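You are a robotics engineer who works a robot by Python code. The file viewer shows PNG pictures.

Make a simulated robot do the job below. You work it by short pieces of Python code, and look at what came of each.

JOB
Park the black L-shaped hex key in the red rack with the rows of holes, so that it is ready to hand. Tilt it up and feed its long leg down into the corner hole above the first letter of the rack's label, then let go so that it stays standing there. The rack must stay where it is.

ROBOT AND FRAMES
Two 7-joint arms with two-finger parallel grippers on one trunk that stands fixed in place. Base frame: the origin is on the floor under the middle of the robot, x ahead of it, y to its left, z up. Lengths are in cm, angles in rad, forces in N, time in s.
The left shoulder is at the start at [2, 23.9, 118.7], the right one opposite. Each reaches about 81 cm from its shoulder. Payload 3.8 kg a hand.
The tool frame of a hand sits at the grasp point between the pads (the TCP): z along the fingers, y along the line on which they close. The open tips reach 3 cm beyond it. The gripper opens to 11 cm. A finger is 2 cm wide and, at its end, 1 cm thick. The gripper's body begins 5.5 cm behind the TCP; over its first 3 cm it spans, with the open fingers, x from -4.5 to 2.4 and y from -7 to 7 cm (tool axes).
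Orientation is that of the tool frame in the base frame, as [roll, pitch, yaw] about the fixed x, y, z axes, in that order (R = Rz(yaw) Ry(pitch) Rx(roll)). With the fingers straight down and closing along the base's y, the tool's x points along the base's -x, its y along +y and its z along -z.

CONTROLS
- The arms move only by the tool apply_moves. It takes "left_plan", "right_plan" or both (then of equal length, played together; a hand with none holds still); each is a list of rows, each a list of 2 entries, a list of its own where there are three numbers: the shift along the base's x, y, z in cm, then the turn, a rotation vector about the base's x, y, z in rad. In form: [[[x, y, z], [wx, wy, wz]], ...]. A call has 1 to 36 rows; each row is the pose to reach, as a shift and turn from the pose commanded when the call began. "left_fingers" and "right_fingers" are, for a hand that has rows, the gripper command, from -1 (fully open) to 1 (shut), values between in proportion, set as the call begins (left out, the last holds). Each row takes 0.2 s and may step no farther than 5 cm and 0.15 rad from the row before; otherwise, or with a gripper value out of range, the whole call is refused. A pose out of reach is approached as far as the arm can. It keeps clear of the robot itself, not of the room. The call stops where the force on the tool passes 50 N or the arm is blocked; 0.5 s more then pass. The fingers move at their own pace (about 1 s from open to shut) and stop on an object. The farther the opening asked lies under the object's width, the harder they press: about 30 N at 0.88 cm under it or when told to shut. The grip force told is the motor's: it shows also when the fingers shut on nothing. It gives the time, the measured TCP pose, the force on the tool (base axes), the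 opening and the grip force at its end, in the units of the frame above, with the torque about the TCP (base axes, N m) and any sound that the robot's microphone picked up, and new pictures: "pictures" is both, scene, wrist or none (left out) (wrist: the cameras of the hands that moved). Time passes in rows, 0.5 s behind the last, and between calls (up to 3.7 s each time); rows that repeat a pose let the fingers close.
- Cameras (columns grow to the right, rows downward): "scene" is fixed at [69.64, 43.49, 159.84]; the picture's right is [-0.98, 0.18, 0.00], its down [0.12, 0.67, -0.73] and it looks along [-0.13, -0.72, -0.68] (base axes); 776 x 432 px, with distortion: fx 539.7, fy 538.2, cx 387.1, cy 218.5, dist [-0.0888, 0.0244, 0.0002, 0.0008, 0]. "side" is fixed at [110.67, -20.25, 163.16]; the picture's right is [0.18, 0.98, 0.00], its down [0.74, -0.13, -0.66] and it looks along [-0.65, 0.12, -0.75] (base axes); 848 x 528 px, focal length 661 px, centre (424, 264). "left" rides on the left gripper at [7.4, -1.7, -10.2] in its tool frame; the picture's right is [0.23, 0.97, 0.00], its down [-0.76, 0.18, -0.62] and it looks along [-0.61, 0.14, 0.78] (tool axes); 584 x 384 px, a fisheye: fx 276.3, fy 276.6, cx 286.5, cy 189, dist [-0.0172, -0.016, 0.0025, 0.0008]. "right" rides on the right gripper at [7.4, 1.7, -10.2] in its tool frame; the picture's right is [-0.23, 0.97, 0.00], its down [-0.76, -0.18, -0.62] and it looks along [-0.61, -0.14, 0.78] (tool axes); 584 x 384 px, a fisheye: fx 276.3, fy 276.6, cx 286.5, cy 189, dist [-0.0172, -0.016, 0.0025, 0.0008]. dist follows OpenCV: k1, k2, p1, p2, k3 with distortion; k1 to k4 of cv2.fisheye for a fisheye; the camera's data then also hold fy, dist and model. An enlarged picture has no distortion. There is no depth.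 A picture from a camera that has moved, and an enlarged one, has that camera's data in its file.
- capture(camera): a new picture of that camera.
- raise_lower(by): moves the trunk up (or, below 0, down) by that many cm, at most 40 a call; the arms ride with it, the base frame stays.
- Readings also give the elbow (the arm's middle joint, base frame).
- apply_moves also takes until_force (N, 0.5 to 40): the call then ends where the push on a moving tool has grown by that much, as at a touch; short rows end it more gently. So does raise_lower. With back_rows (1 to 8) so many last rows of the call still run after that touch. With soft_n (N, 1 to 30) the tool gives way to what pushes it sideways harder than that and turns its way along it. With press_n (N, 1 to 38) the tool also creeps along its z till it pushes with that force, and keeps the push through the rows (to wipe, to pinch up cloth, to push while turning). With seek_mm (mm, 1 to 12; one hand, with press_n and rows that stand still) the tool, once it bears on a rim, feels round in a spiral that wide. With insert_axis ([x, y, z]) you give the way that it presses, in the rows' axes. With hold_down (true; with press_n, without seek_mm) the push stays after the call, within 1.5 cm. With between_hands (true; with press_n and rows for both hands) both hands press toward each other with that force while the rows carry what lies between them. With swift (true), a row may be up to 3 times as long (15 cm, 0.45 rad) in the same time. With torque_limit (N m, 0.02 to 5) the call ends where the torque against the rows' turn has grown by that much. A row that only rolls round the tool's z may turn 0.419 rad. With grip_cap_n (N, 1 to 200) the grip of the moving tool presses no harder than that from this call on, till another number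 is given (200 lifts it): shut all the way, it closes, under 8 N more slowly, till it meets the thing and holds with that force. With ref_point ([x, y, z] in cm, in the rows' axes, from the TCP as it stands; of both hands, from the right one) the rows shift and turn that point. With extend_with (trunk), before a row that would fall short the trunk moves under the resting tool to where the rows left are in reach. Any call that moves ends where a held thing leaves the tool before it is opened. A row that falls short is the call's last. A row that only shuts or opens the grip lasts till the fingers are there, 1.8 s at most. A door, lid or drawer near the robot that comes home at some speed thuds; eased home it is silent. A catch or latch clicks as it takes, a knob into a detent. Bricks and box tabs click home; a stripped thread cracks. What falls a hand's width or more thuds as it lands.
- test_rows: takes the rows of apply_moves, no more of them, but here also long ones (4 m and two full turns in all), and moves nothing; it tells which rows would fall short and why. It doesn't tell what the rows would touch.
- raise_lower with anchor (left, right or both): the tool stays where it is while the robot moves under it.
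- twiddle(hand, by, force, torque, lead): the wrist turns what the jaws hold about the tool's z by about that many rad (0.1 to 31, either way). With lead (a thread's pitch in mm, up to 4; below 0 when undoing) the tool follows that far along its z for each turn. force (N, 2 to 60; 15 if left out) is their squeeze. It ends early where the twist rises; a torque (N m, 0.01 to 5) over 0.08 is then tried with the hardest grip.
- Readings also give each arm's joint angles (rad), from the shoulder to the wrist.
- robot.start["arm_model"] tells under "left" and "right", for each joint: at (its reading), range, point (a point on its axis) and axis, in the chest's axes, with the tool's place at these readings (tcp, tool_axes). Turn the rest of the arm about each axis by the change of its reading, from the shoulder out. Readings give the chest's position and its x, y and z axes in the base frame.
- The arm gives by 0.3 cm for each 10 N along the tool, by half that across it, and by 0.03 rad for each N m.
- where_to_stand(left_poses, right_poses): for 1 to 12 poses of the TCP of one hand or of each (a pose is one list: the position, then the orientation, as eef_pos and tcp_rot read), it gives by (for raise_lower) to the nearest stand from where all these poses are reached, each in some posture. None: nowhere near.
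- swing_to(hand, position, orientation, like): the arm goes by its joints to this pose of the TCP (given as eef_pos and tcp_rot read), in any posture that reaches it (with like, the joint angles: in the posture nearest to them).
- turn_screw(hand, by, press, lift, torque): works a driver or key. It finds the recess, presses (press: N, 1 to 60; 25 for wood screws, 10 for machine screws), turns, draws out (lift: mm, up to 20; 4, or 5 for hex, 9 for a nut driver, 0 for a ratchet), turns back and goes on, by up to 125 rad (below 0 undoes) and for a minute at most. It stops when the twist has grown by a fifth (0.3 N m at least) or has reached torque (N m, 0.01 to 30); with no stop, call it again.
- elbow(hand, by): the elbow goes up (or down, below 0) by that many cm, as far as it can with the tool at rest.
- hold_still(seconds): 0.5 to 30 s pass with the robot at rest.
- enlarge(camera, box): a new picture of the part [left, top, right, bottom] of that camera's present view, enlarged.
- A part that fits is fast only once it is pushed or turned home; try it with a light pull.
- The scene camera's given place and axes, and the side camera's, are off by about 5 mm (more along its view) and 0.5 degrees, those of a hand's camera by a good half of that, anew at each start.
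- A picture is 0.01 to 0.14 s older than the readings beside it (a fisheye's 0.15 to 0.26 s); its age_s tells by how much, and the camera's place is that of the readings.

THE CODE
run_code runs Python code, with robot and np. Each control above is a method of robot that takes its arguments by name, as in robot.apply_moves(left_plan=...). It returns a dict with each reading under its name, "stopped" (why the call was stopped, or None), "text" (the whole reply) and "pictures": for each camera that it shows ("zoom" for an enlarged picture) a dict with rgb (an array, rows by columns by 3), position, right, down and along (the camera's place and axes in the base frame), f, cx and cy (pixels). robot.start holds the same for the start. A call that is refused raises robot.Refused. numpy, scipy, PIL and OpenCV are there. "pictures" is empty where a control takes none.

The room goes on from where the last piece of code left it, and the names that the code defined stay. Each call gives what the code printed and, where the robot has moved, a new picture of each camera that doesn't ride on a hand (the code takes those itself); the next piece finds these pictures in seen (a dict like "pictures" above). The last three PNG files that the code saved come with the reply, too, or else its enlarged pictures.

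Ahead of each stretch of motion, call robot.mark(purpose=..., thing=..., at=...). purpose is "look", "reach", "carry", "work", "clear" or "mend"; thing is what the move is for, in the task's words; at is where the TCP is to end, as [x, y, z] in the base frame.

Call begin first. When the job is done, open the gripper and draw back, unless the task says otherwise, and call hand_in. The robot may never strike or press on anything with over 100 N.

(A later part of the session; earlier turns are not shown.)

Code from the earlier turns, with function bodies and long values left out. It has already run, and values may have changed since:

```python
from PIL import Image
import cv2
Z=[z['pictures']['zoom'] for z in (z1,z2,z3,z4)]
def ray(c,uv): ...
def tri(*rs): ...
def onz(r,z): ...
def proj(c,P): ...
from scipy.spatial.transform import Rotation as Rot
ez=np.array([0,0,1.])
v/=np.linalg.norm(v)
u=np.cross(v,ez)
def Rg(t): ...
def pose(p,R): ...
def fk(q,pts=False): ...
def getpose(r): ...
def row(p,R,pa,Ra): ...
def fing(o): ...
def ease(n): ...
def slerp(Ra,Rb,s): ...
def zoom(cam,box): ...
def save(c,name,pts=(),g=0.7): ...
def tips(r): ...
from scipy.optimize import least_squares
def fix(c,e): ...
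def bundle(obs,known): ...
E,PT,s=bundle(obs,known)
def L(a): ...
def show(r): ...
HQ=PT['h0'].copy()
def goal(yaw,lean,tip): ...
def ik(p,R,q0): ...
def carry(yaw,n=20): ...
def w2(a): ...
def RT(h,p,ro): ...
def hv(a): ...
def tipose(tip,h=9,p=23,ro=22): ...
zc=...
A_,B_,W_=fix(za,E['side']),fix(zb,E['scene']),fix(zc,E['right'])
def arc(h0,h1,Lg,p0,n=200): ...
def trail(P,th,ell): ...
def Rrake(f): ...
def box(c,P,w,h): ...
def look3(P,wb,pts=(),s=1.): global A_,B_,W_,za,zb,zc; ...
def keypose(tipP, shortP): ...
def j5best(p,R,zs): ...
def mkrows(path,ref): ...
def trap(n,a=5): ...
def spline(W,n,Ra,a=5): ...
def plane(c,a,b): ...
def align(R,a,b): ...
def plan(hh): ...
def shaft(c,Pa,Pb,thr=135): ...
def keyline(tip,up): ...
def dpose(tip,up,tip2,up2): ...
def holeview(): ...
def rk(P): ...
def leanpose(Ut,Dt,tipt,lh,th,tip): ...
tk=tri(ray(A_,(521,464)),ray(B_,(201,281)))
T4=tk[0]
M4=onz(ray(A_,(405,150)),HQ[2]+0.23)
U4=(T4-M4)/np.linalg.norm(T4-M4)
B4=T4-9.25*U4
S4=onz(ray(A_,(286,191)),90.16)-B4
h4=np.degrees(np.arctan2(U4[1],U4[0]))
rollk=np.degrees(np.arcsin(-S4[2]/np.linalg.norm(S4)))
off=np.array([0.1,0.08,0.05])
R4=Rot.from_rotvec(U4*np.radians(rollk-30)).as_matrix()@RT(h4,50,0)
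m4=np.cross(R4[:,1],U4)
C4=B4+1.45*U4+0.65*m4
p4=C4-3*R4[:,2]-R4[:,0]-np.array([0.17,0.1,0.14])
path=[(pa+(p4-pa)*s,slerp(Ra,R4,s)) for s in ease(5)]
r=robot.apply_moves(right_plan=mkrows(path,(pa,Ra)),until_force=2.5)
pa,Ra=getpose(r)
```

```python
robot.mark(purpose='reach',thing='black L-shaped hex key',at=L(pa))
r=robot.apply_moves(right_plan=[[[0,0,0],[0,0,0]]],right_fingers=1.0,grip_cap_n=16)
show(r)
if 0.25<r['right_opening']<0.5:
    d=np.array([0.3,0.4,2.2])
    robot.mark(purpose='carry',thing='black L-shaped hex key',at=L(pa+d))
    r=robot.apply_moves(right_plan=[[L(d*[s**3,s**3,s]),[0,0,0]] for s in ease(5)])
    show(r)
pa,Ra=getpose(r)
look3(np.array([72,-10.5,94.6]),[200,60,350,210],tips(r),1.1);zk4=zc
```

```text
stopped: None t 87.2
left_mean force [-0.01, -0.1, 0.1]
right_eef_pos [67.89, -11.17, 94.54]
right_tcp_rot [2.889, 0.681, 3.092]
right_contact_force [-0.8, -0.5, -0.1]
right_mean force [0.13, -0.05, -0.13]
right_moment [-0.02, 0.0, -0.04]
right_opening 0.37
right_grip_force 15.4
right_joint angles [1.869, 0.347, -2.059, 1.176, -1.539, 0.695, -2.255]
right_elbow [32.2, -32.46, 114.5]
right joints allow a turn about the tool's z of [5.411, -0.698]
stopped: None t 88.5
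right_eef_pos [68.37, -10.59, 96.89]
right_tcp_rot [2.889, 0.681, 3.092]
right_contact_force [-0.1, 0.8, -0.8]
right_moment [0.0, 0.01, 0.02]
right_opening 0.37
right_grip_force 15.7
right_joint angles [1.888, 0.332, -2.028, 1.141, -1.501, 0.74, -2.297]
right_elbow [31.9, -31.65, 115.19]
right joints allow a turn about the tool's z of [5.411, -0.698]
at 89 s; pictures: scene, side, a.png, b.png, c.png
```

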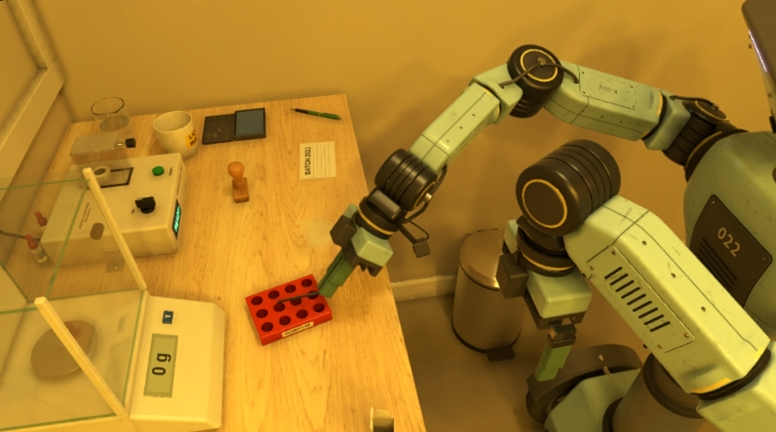

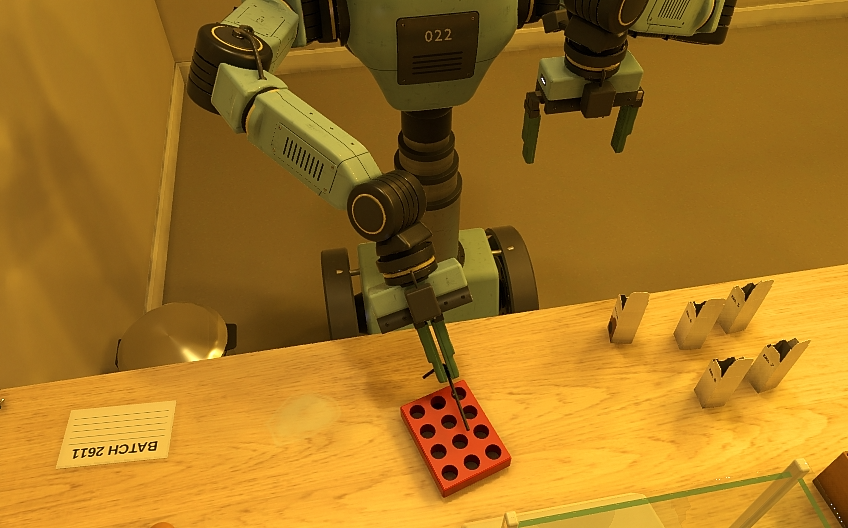

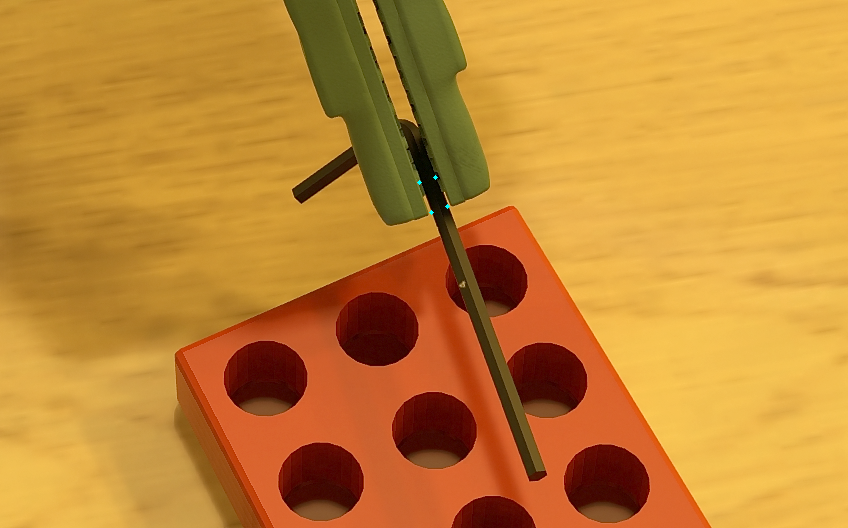

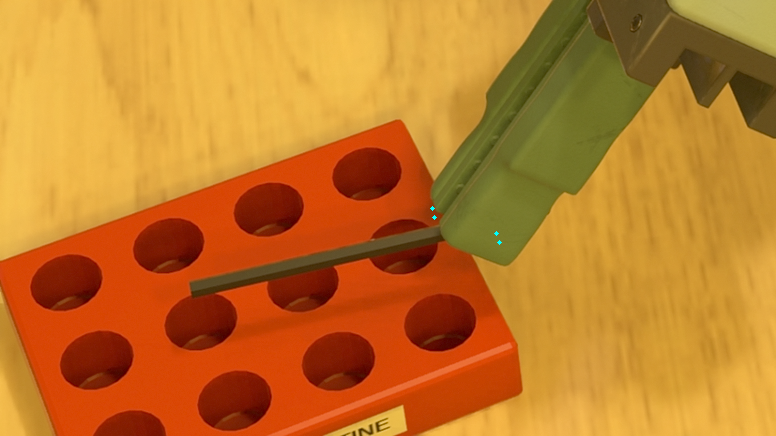

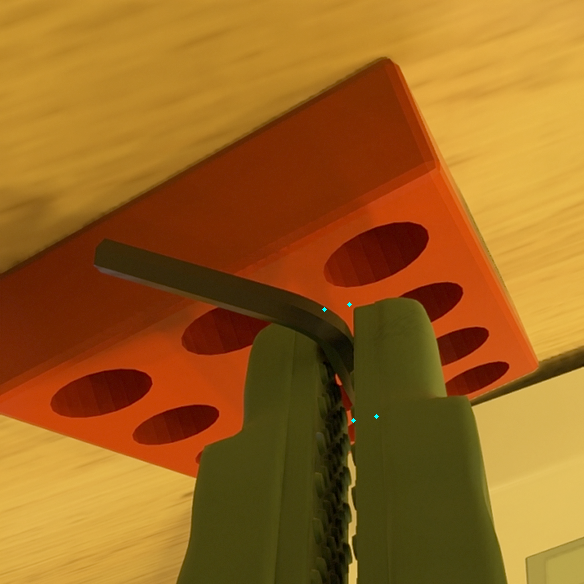

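```python
tk=tri(ray(A_,(538,476)),ray(B_,(191,289)));print(tk)
ud=np.cross(plane(A_,(538,476),(445,220))[1],plane(B_,(191,289),(435,236))[1]);ud/=np.linalg.norm(ud)*np.sign(ud[0])
off=np.array([0.05,0.05,0.0])
Tt=Ra.T@(tk[0]-pa-off);ut=Ra.T@ud
Bw=tk[0]-9.25*ud;o,dd=ray(A_,(297,196));ks=np.linspace(70,90,4001)
cand=[o+k*dd for k in ks if (o+k*dd)[2]<Bw[2]];Sw=min(cand,key=lambda P:abs(np.linalg.norm(P-Bw)-3.36))
St=Ra.T@(Sw-Bw)/3.36;print(Tt,ut,St,St@ut,np.degrees(np.arccos(-St[1])))
lh=119;l=hv(lh);tl=np.cross(ez,l)
Tb=HQ+0.45*l+0.7*ez
p2,R2=leanpose(ut,np.array([0,-1.,0]),Tt,lh,33,Tb-off)
def hpr(R):
    z=R[:,2];h=np.degrees(np.arctan2(z[1],z[0]));p=np.degrees(np.arcsin(-z[2]));M=RT(h,p,0).T@R
    return np.array([h,p,np.degrees(np.arctan2(M[1,0],M[0,0]))])
a0,a1=hpr(Ra),hpr(R2);print(a0,a1)
Ta=pa+Ra@Tt;path=[]
for s in trap(24):
    R=RT(*(a0+(a1-a0)*s));p=pa+(p2-pa)*s
    p[2]=Ta[2]+(Tb[2]-Ta[2])*s+1.2*max(np.sin(np.pi*s),0)**0.6-(R@Tt)[2];path.append((p,R))
q=np.array(r['right_joint angles'])
for p,R in path[1::2]:
    body=[p+R@np.array([x,y,z]) for x in(-4.5,2.4) for y in(-7,7) for z in(-5.5,-12)];q=ik(p,R,q)
    print(p,'tip',p+R@Tt,'short',(p+R@(Tt-9.25*ut+3.36*St))[2].round(1),'low',min(body,key=lambda b:b[2]),q[3:])
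pf,Rf=leanpose(ut,np.array([0,-1.,0]),Tt,lh,40.5,HQ-0.77*l-1.67*ez)
print('final low',[(pf+Rf@np.array(b)) for b in ([-2.4,-5.7,-5.5],[-1.3,-7,-5.5],[-4.5,-1.8,-5.5],[-1,-2.3,3])])
print(robot.test_rows(right_plan=mkrows(path+[(pf,Rf)],(pa,Ra)))['text'])
```

```text
(array([77.315, -9.152, 94.586]), [np.float64(0.02627739494085869), np.float64(0.026277394940858036)])
[-5.399 -0.065  7.563] [-0.772 -0.01   0.635] [ 0.285 -0.892  0.35 ] 0.011545398465760585 26.836170339599047
[19.451 48.789 17.141] [  4.528  31.964 139.313]
[ 68.555 -10.365  97.129] tip [77.503 -9.375 94.826] short 92.6 low [ 63.61  -18.087  98.087] [ 1.126 -1.504  0.738 -2.223]
[68.987 -9.84  97.37 ] tip [77.975 -9.768 95.01 ] short 92.7 low [ 63.095 -16.926  97.64 ] [ 1.112 -1.524  0.723 -2.032]
[69.604 -9.089 97.703] tip [ 78.453 -10.26   95.12 ] short 92.9 low [ 62.535 -14.978  97.101] [ 1.09  -1.558  0.704 -1.758]
[70.221 -8.339 98.098] tip [ 78.73  -10.612  95.135] short 93.2 low [ 62.231 -12.752  96.796] [ 1.065 -1.593  0.691 -1.485]
[70.838 -7.589 98.554] tip [ 78.846 -10.768  95.074] short 93.8 low [ 62.217 -10.327  96.766] [ 1.035 -1.63   0.683 -1.215]
[71.455 -6.838 99.049] tip [ 78.849 -10.685  94.94 ] short 94.6 low [62.512 -7.796 97.018] [ 1.001 -1.668  0.68  -0.947]
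[72.071 -6.088 99.546] tip [ 78.794 -10.333  94.735] short 95.5 low [ 64.336 -12.043  97.494] [ 0.963 -1.707  0.68  -0.684]
[ 72.688  -5.338 100.006] tip [78.735 -9.699 94.458] short 96.4 low [64.151 -9.583 97.076] [ 0.919 -1.747  0.683 -0.425]
[ 73.305  -4.588 100.379] tip [78.724 -8.786 94.104] short 97.5 low [64.279 -6.925 96.834] [ 0.869 -1.789  0.688 -0.171]
[ 73.922  -3.837 100.6  ] tip [78.809 -7.613 93.656] short 98.4 low [64.73 -4.17 96.74] [ 0.813 -1.832  0.693  0.079]
[ 74.354  -3.312 100.59 ] tip [78.946 -6.654 93.235] short 98.9 low [65.232 -2.24  96.7  ] [ 0.768 -1.863  0.695  0.253]
[ 74.539  -3.087 100.406] tip [79.027 -6.213 92.893] short 99.0 low [65.491 -1.422 96.551] [ 0.749 -1.88   0.693  0.331]
final low [array([67.071, -1.38 , 94.823]), array([66.937,  0.304, 94.609]), array([67.846, -5.53 , 96.163]), array([76.208, -2.491, 93.801])]
every row is in reach
at 89 s; pictures: scene, side
```

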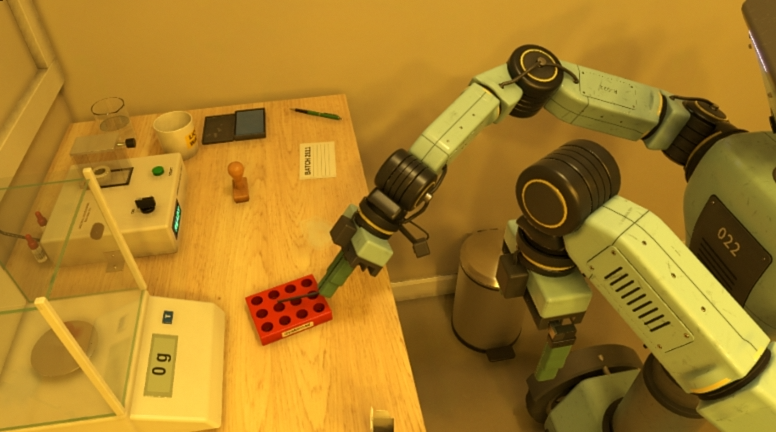

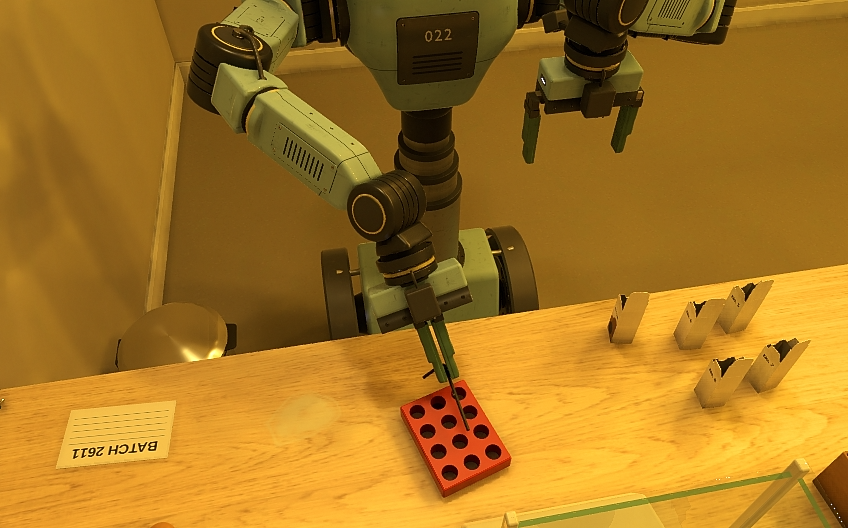

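```python
path=[(p+ez*1.1*max(np.sin(np.pi*s**0.7),0)**0.8,R) for (p,R),s in zip(path,trap(24))]
tr=robot.test_rows(right_plan=mkrows(path+[(pf,Rf)],(pa,Ra)))['text'];print(tr)
if 'every row' in tr:
    robot.mark(purpose='carry',thing='black L-shaped hex key',at=L(p2))
    r=robot.apply_moves(right_plan=mkrows(path,(pa,Ra)))
    show(r);print(pose(*path[-1]));pa,Ra=getpose(r)
    def kpts(): return [pa+off+Ra@x for x in (Tt,Tt-9.25*ut,Tt-9.25*ut+3.36*St)]
    look3(HQ+[-1.5,3.5,3.5],[200,60,350,210],kpts(),0.9);zk5=zc
```

```text
every row is in reach
stopped: None t 93.8
right_eef_pos [74.56, -3.19, 100.26]
right_tcp_rot [2.326, -0.704, 1.106]
right_contact_force [-0.5, 0.5, 0.8]
right_moment [0.0, 0.02, -0.02]
right_opening 0.37
right_grip_force 15.0
right_joint angles [1.841, -0.019, -2.135, 0.771, -1.836, 0.654, 0.37]
right_elbow [33.38, -20.85, 113.72]
right joints allow a turn about the tool's z of [2.793, -3.316]
[74.53907179311577, -3.086994161537331, 100.40613362220533, 2.334318145069572, -0.6988185592967715, 1.0978964347633928]
at 94 s; pictures: scene, side, a.png, b.png, c.png
```

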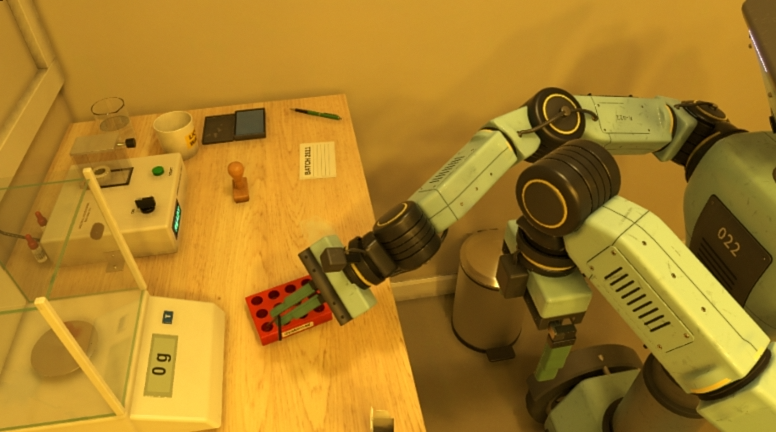

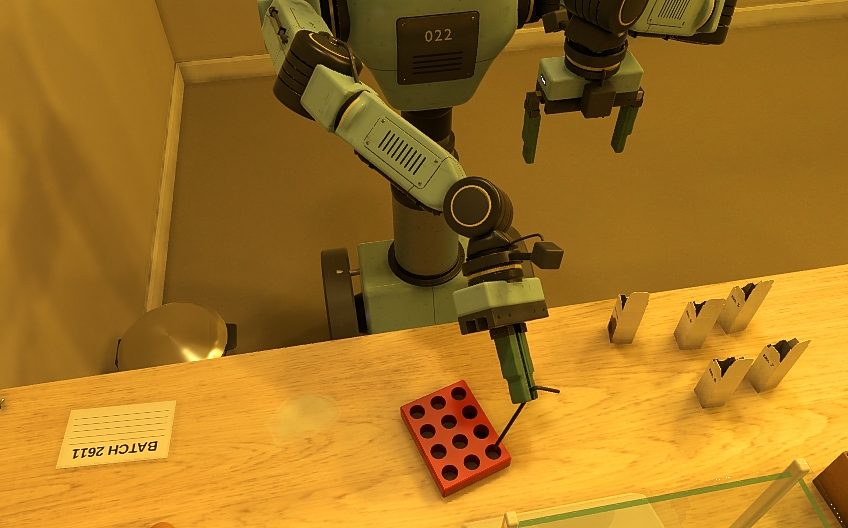

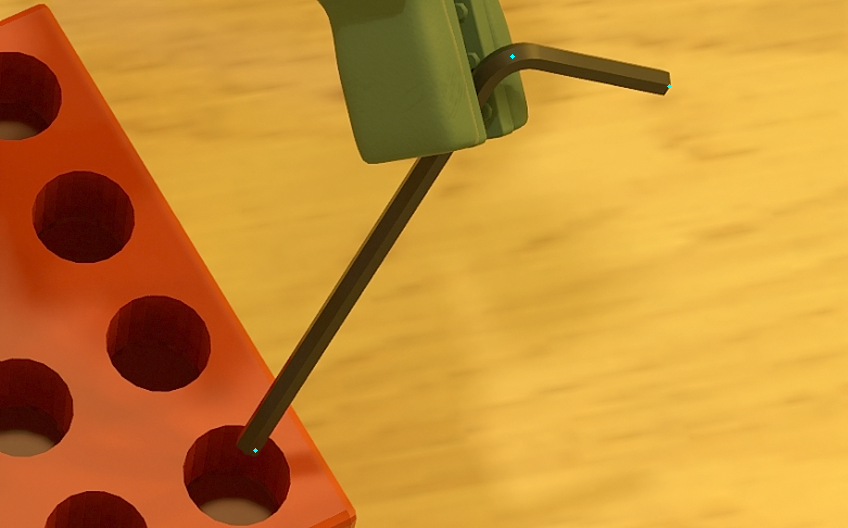

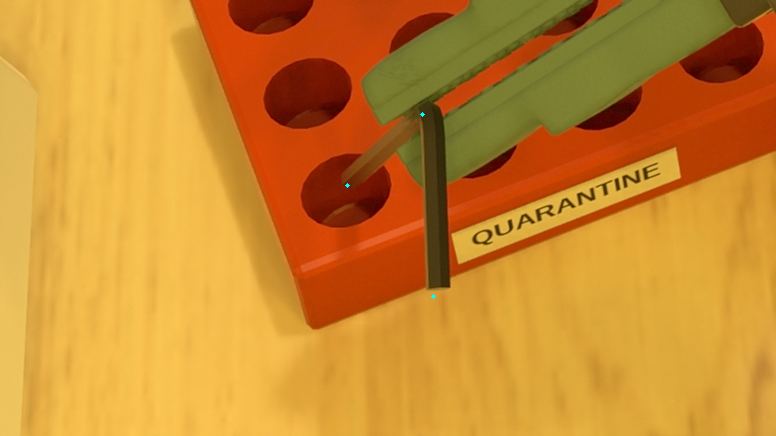

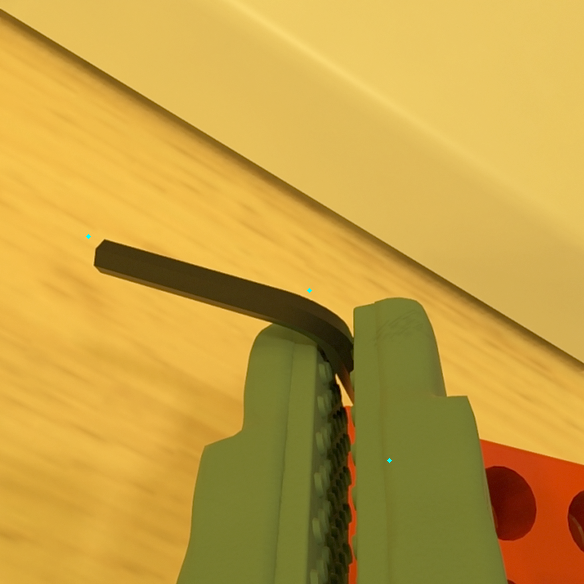

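```python
from scipy.ndimage import map_coordinates,gaussian_filter
from scipy.spatial import ConvexHull
def pj(c,P):
    q=P-c['position'];z=q@c['along'];return np.c_[c['cx']+c['f']*(q@c['right'])/z,c['cy']+c['f']*(q@c['down'])/z]
ang=np.radians(np.arange(6)*60.);cs,sn=.231*np.cos(ang),.231*np.sin(ang)
def prisms(LL,LS,s0):
    return [np.r_[np.c_[np.full(6,s0),cs,sn],np.c_[np.full(6,LL),cs,sn]],np.r_[np.c_[cs,np.full(6,.8),sn],np.c_[cs,np.full(6,LS),sn]]]
KL=[9.25,3.35]
def fitkey(cams,Bk,U,S,free=False,zmin=0,s0=2.4,prior=None,name='fit.png'):
    S=S-U*(S@U);S/=np.linalg.norm(S);Rk=np.c_[U,S,np.cross(U,S)];Bk=Bk.copy();LL,LS=KL
    ims=[gaussian_filter(np.sqrt(c['rgb'].astype(float)),(.8,.8,0)) for c in cams]
    for rng in (9,7,5,4,3,3):
        M=[]
        for ci,(c,im) in enumerate(zip(cams,ims)):
            for pi,V in enumerate(prisms(LL,LS,s0)):
                uv=pj(c,Bk+V@Rk.T);h=ConvexHull(uv).vertices
                for a,b in zip(h,np.roll(h,-1)):
                    if a<6 and b<6: continue
                    e=uv[b]-uv[a];n=np.array([e[1],-e[0]])/np.linalg.norm(e);end=a>=6 and b>=6
                    for t in np.linspace(.15,.85,4) if end else np.linspace(.03,.97,24):
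                        P=V[a]+(V[b]-V[a])*t;Pw=Bk+Rk@P
                        if Pw[2]<zmin: continue
                        x=pj(c,Pw[None])[0];k=np.arange(-rng,rng+.01,.25)
                        pr=np.array([map_coordinates(im[:,:,j],[x[1]+k*n[1],x[0]+k*n[0]],order=1) for j in range(3)])
                        g=np.linalg.norm(pr[:,4:]-pr[:,:-4],axis=0);i=g.argmax()
                        if g[i]>.45 and 0<i<len(g)-1: M.append((ci,P,x+k[i+2]*n,n,end and pi==0,end and pi==1))
        def f(x):
            R=Rot.from_rotvec(x[3:6]).as_matrix()@Rk
            o=[(pj(cams[ci],(Bk+x[:3]+R@(P+[x[6]*e0,x[7]*e1_,0]))[None])[0]-y)@n for ci,P,y,n,e0,e1_ in M]
            return np.r_[o,x[6:]*(1 if free else 1e4)]
        s=least_squares(f,np.zeros(8),loss='soft_l1',f_scale=1.,x_scale='jac')
        Bk+=s.x[:3];Rk=Rot.from_rotvec(s.x[3:6]).as_matrix()@Rk
        if free: LL+=s.x[6];LS+=s.x[7]
    out=[]
    for c in cams:
        im=(255*(c['rgb']/255.)**.6).astype(np.uint8).copy()
        for V in prisms(LL,LS,s0):
            uv=pj(c,Bk+V@Rk.T);cv2.polylines(im,[np.round(uv[ConvexHull(uv).vertices]*16).astype(np.int32)],True,(0,255,255),1,cv2.LINE_AA,4)
        out.append(np.pad(im,((0,0),(0,848-im.shape[1]),(0,0))))
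    if name: Image.fromarray(np.vstack(out)).save(name)
    print('fit pts',len(M),'med',np.median(np.abs(s.fun)).round(2),'legs',round(LL,3),round(LS,3))
    return Bk,Rk,LL,LS
o_=fitkey([fix(Z[2],E['side']),fix(Z[3],E['scene'])],np.array([76.26,-23.79,90.21]),u,-v,True,s0=.8,name=None);print(o_[0],o_[1][2]);KL=list(o_[2:])
tk=tri(ray(A_,(250,443)),ray(B_,(350,177)))[0];sk=tri(ray(A_,(666,83)),ray(B_,(438,288)))[0]
U=Ra@ut;Bk=tk-KL[0]*U
Bk,Rk,_,_=fitkey([A_,B_],Bk,U,sk-Bk)
def report(Bk,Rk):
    U=Rk[:,0];T=Bk+KL[0]*U;X=T+U*(HQ[2]-T[2])/U[2]
    print('tip n,t,z',np.array([(T-HQ)@l,(T-HQ)@tl,T[2]-HQ[2]]),'at rim n,t',np.array([(X-HQ)@l,(X-HQ)@tl]),'lean',np.degrees(np.arccos(-U[2])).round(2),'toward',np.degrees(np.arctan2(-U[1],-U[0])).round(1))
    D=-ez+U*U[2];D/=np.linalg.norm(D);print('short leg off the low side by',np.degrees(np.arccos(D@Rk[:,1])).round(1))
    return T
T=report(Bk,Rk);print('kin lean',np.degrees(np.arccos(-U[2])),np.degrees(np.arctan2(-U[1],-U[0])))
```

```text
fit pts 240 med 0.46 legs 9.236 3.361
[ 76.228 -23.804  90.195] [ 0.    -0.002 -1.   ]
fit pts 212 med 0.38 legs 9.236 3.361
tip n,t,z [0.252 0.096 0.593] at rim n,t [-0.139  0.085] lean 33.44 toward 120.6
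short leg off the low side by 29.3
kin lean 33.138080355219 119.8463853967223
at 94 s; pictures: fit.png
```

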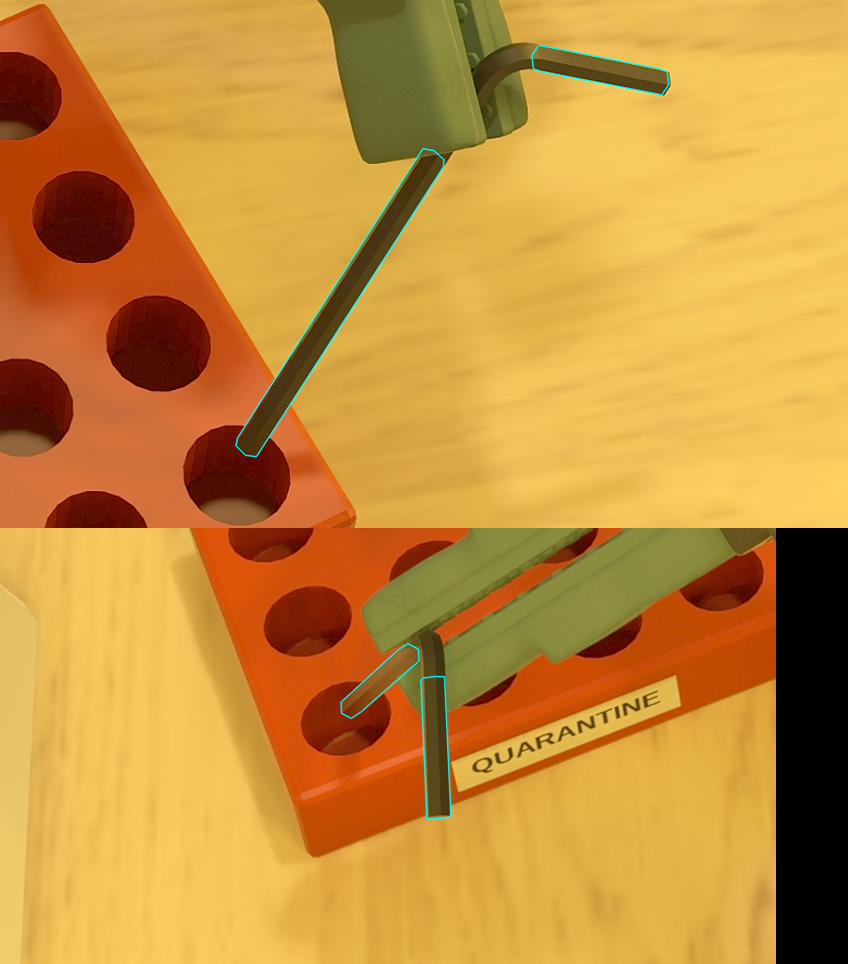

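```python
lh=120.3;l=hv(lh);tl=np.cross(ez,l)
def keymove(n,z,th,ss):
    U2_=-l*np.sin(np.radians(th))-ez*np.cos(np.radians(th));Q=align(np.eye(3),Rk[:,0],U2_);T2=HQ+n*l+z*ez
    path=[]
    for s in ss:
        Qs=slerp(np.eye(3),Q,s);path.append((T+(T2-T)*s+Qs@(pa-T),Qs@Ra))
    return path,T2+Q@(Bk-T),Q@Rk
path,Bn,Rn=keymove(-0.62,-1.38,38.5,ease(8))
robot.mark(purpose='carry',thing='black L-shaped hex key',at=L(path[-1][0]))
r=robot.apply_moves(right_plan=mkrows(path,(pa,Ra)),until_force=2.5)
show(r);pa,Ra=getpose(r)
look3(HQ+[-1.5,3.5,2.5],[200,60,350,210],[],0.9)
Bk,Rk,_,_=fitkey([A_,B_],Bn,Rn[:,0],Rn[:,1],zmin=92.0,s0=3.2);T=report(Bk,Rk)
U=Ra@ut;print('kin lean',np.degrees(np.arccos(-U[2])),np.degrees(np.arctan2(-U[1],-U[0])))
holeview()
```

```text
stopped: None t 95.8
right_eef_pos [74.7, -3.37, 97.95]
right_tcp_rot [2.246, -0.647, 1.158]
right_contact_force [0.8, 0.8, -0.6]
right_moment [0.01, 0.02, -0.01]
right_opening 0.37
right_grip_force 14.5
right_joint angles [1.791, -0.03, -2.133, 0.773, -1.99, 0.668, 0.428]
right_elbow [33.61, -20.32, 112.23]
right joints allow a turn about the tool's z of [2.967, -3.491]
fit pts 174 med 0.27 legs 9.236 3.361
tip n,t,z [-0.644  0.026 -1.351] at rim n,t [0.426 0.024] lean 38.38 toward 120.2
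short leg off the low side by 29.4
kin lean 37.94444399499961 119.13022378321608
at 96 s; pictures: scene, side, c.png, fit.png, hole.png
```

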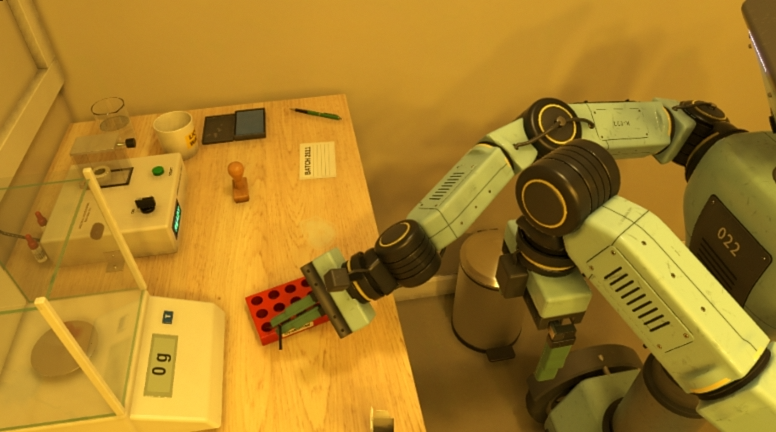

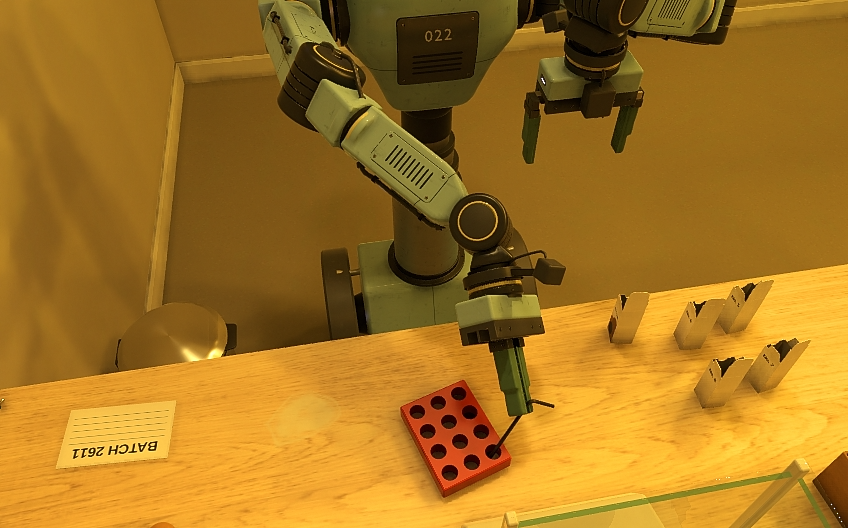

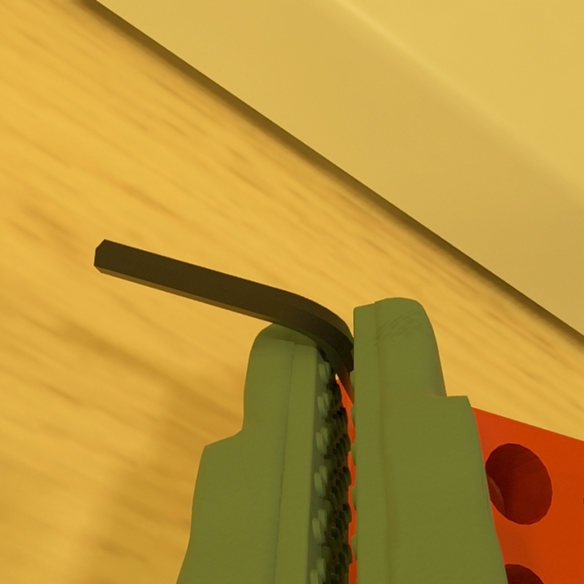

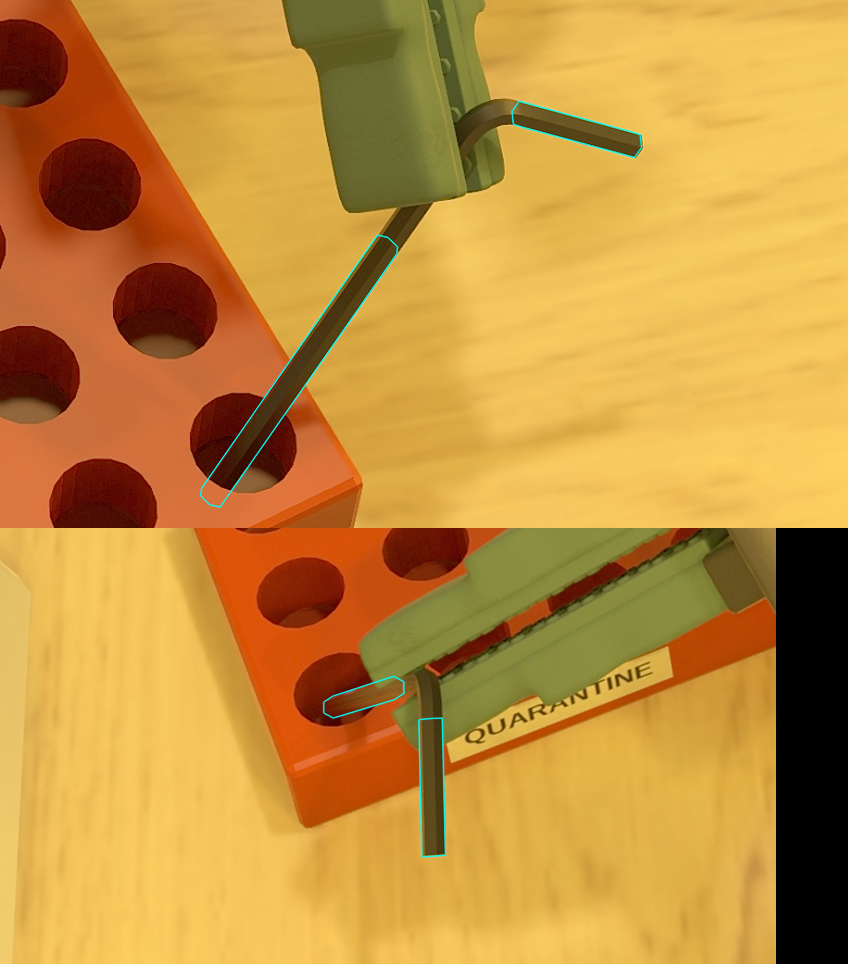

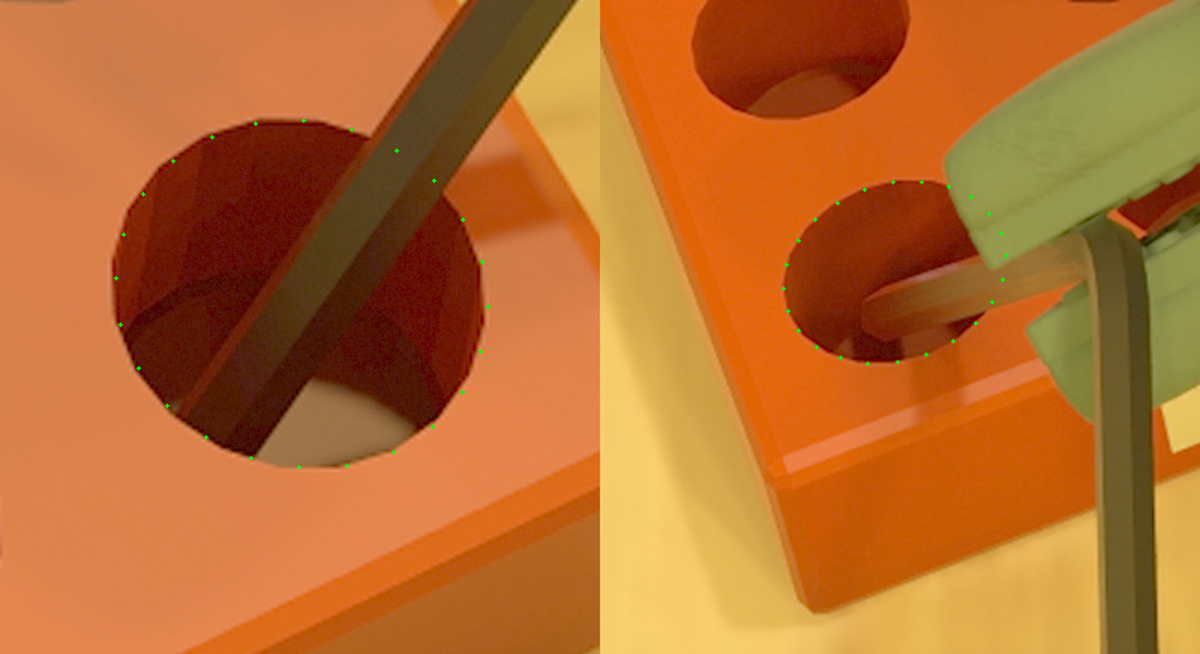

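```python
def rackfit():
    c=fix(zoom('side',[385,370,530,505]),E['side']);return holes(c)
def holes(c):
    im=gaussian_filter(c['rgb'][:,:,0].astype(float),.7);out=[]
    for i in (0,4,8,11,9,5):
        ctr=PT['h%d'%i];P=[]
        for t in np.linspace(0,2*np.pi,120,endpoint=False):
            rr=np.linspace(.72,1.2,97);pts=ctr+np.c_[rr*np.cos(t),rr*np.sin(t),0*rr];uv=pj(c,pts);pr=map_coordinates(im,[uv[:,1],uv[:,0]],order=1)
            if pr[-1]-pr[0]>70: P.append(pts[np.argmax(pr>(pr[0]+pr[-1])/2)][:2])
        P=np.array(P);s=least_squares(lambda x:np.linalg.norm(P-x[:2],axis=1)-x[2],[*ctr[:2],.93],loss='soft_l1',f_scale=.01);out.append(s.x)
    return np.array(out)
H0=holes(fix(Z[1],E['side']));H1=rackfit();print('rack shift so far\n',(H1-H0)[:,:2].T,H1[:,2])
path,Bn,Rn=keymove(-0.775,-1.68,40.1,[.25,.5,.7,.85,.95,1])
robot.mark(purpose='carry',thing='black L-shaped hex key',at=L(path[-1][0]))
r=robot.apply_moves(right_plan=mkrows(path,(pa,Ra)),until_force=1.5)
show(r);pa,Ra=getpose(r)
look3(HQ+[-1.5,3.5,2.5],[200,60,350,210],[],0.9)
Bk,Rk,_,_=fitkey([A_,B_],Bn,Rn[:,0],Rn[:,1],zmin=92.0,s0=3.2);T=report(Bk,Rk)
U=Ra@ut;print('kin lean',np.degrees(np.arccos(-U[2])),np.degrees(np.arctan2(-U[1],-U[0])))
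H2=rackfit();print('rack shift\n',(H2-H1)[:,:2].T)
holeview()
```

```text
rack shift so far
 [[-0.003 -0.002 -0.003 -0.004 -0.004 -0.003]
 [-0.008 -0.01  -0.01  -0.01  -0.01  -0.009]] [0.933 0.932 0.932 0.931 0.932 0.933]
stopped: None t 97.3
right_eef_pos [74.83, -3.34, 97.45]
right_tcp_rot [2.211, -0.637, 1.179]
right_contact_force [0.0, -0.6, 0.7]
right_moment [-0.03, -0.02, -0.01]
right_opening 0.37
right_grip_force 15.1
right_joint angles [1.787, -0.033, -2.155, 0.787, -2.042, 0.667, 0.478]
right_elbow [33.71, -20.3, 111.89]
right joints allow a turn about the tool's z of [2.967, -3.491]
fit pts 170 med 0.26 legs 9.236 3.361
tip n,t,z [-0.776 -0.029 -1.662] at rim n,t [ 0.625 -0.019] lean 40.14 toward 120.7
short leg off the low side by 30.0
kin lean 39.567474257945584 119.78410524502057
rack shift
 [[-0.     0.     0.001  0.     0.     0.001]
 [ 0.    -0.     0.    -0.    -0.     0.001]]
at 97 s; pictures: scene, side, c.png, fit.png, hole.png
```

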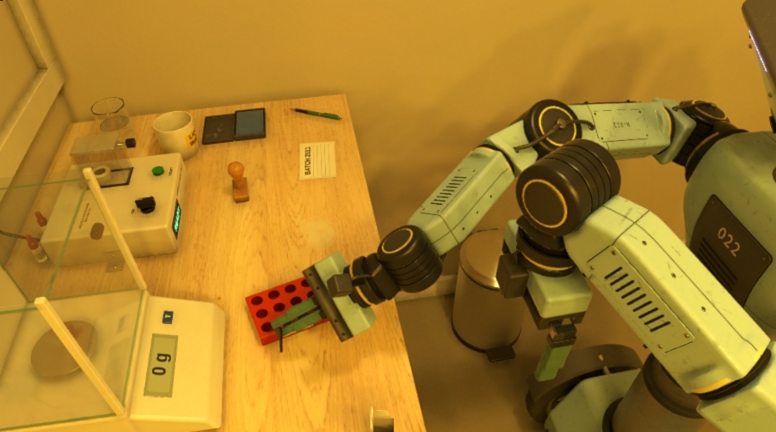

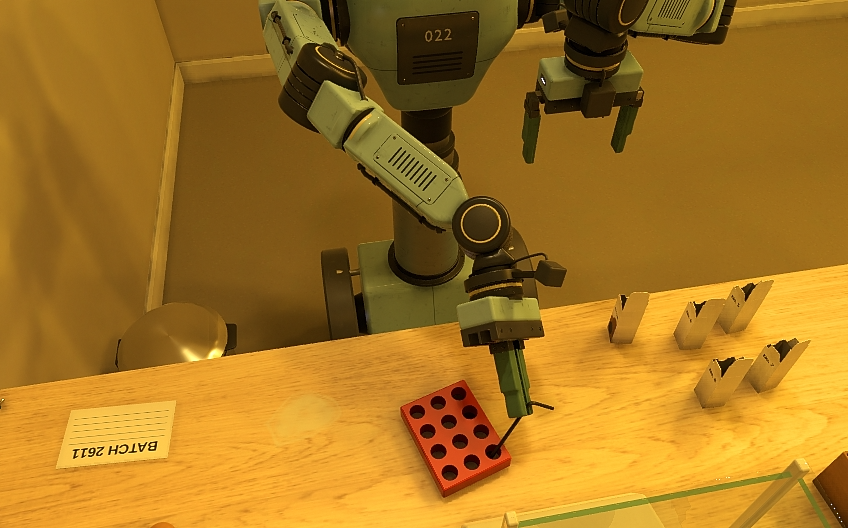

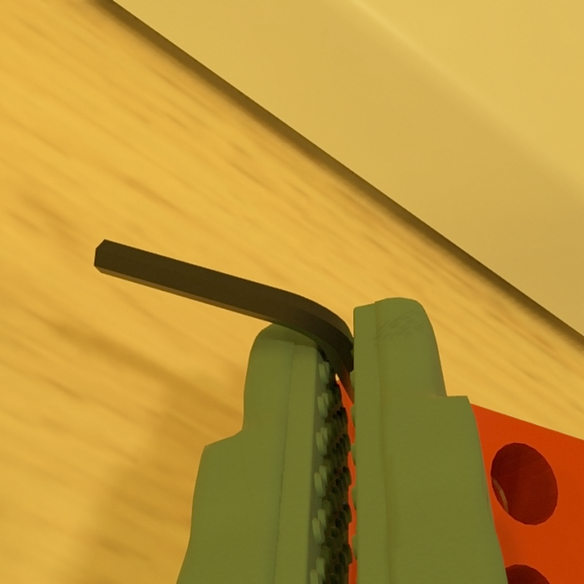

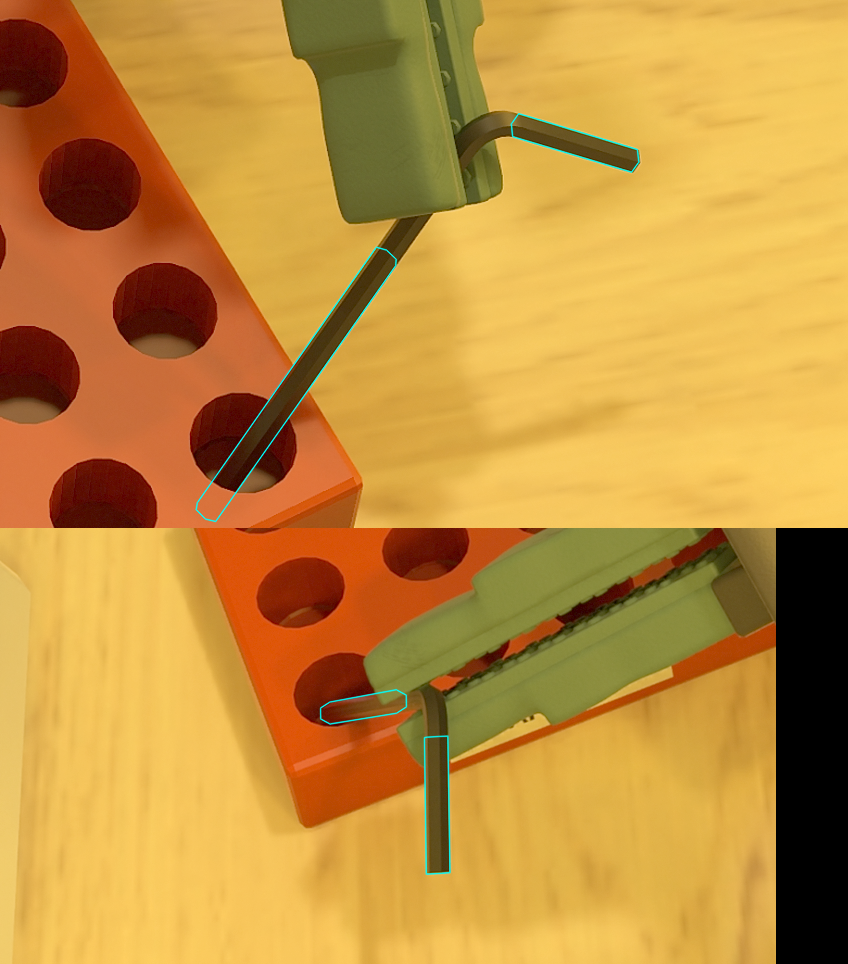

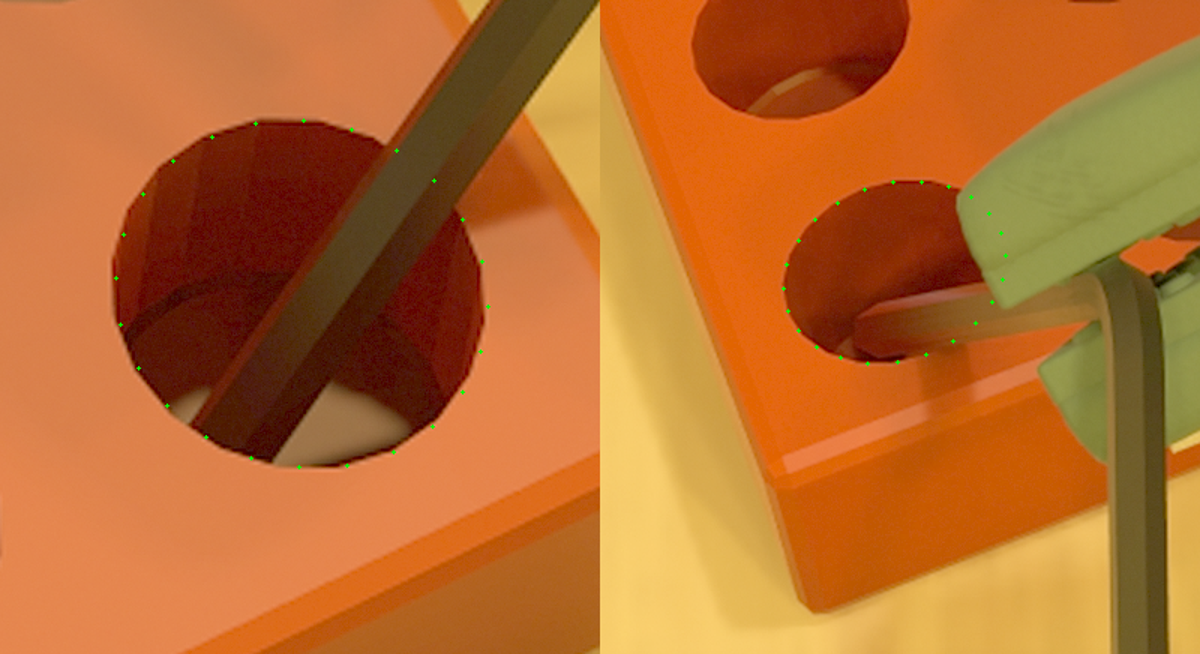

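```python
path,Bn,Rn=keymove(-0.776,-1.662,40.7,[.34,.67,1,1,1,1,1,1,1,1])
path=[(p+Rn[:,0]*0.03*k,R) for k,(p,R) in enumerate(path,1)]
robot.mark(purpose='carry',thing='black L-shaped hex key',at=L(path[3][0]))
r=robot.apply_moves(right_plan=mkrows(path,(pa,Ra)),until_force=1.5)
show(r);pa,Ra=getpose(r)
look3(HQ+[-1.5,3.5,2.5],[200,60,350,210],[],0.9)
Bk,Rk,_,_=fitkey([A_,B_],Bn+0.08*Rn[:,0],Rn[:,0],Rn[:,1],zmin=92.0,s0=3.2);T=report(Bk,Rk)
U=Ra@ut;print('kin lean',np.degrees(np.arccos(-U[2])),np.degrees(np.arctan2(-U[1],-U[0])))
H3=rackfit();print('rack shift\n',(H3-H1)[:,:2].T)
holeview()
```

```text
stopped: stopped in row 7 (right hand): the force on the tool changed by as much as was asked; the commanded pose now lies on the row's line, as far along as the tool got t 99.2
right_eef_pos [74.66, -3.11, 97.27]
right_tcp_rot [2.2, -0.627, 1.177]
right_contact_force [0.1, 0.2, 0.7]
right_moment [-0.03, -0.07, 0.05]
right_opening 0.37
right_grip_force 15.1
right_joint angles [1.785, -0.042, -2.161, 0.782, -2.049, 0.677, 0.483]
right_elbow [33.83, -20.11, 112.05]
right joints allow a turn about the tool's z of [2.967, -3.491]
fit pts 173 med 0.26 legs 9.236 3.361
tip n,t,z [-0.83   0.011 -1.651] at rim n,t [0.626 0.008] lean 41.42 toward 120.2
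short leg off the low side by 29.8
kin lean 40.32102551439823 119.13245982291542
rack shift
 [[-0.001 -0.001 -0.002 -0.003 -0.    -0.   ]
 [-0.003 -0.004 -0.004 -0.003 -0.003 -0.003]]
at 99 s; pictures: scene, side, c.png, fit.png, hole.png
```

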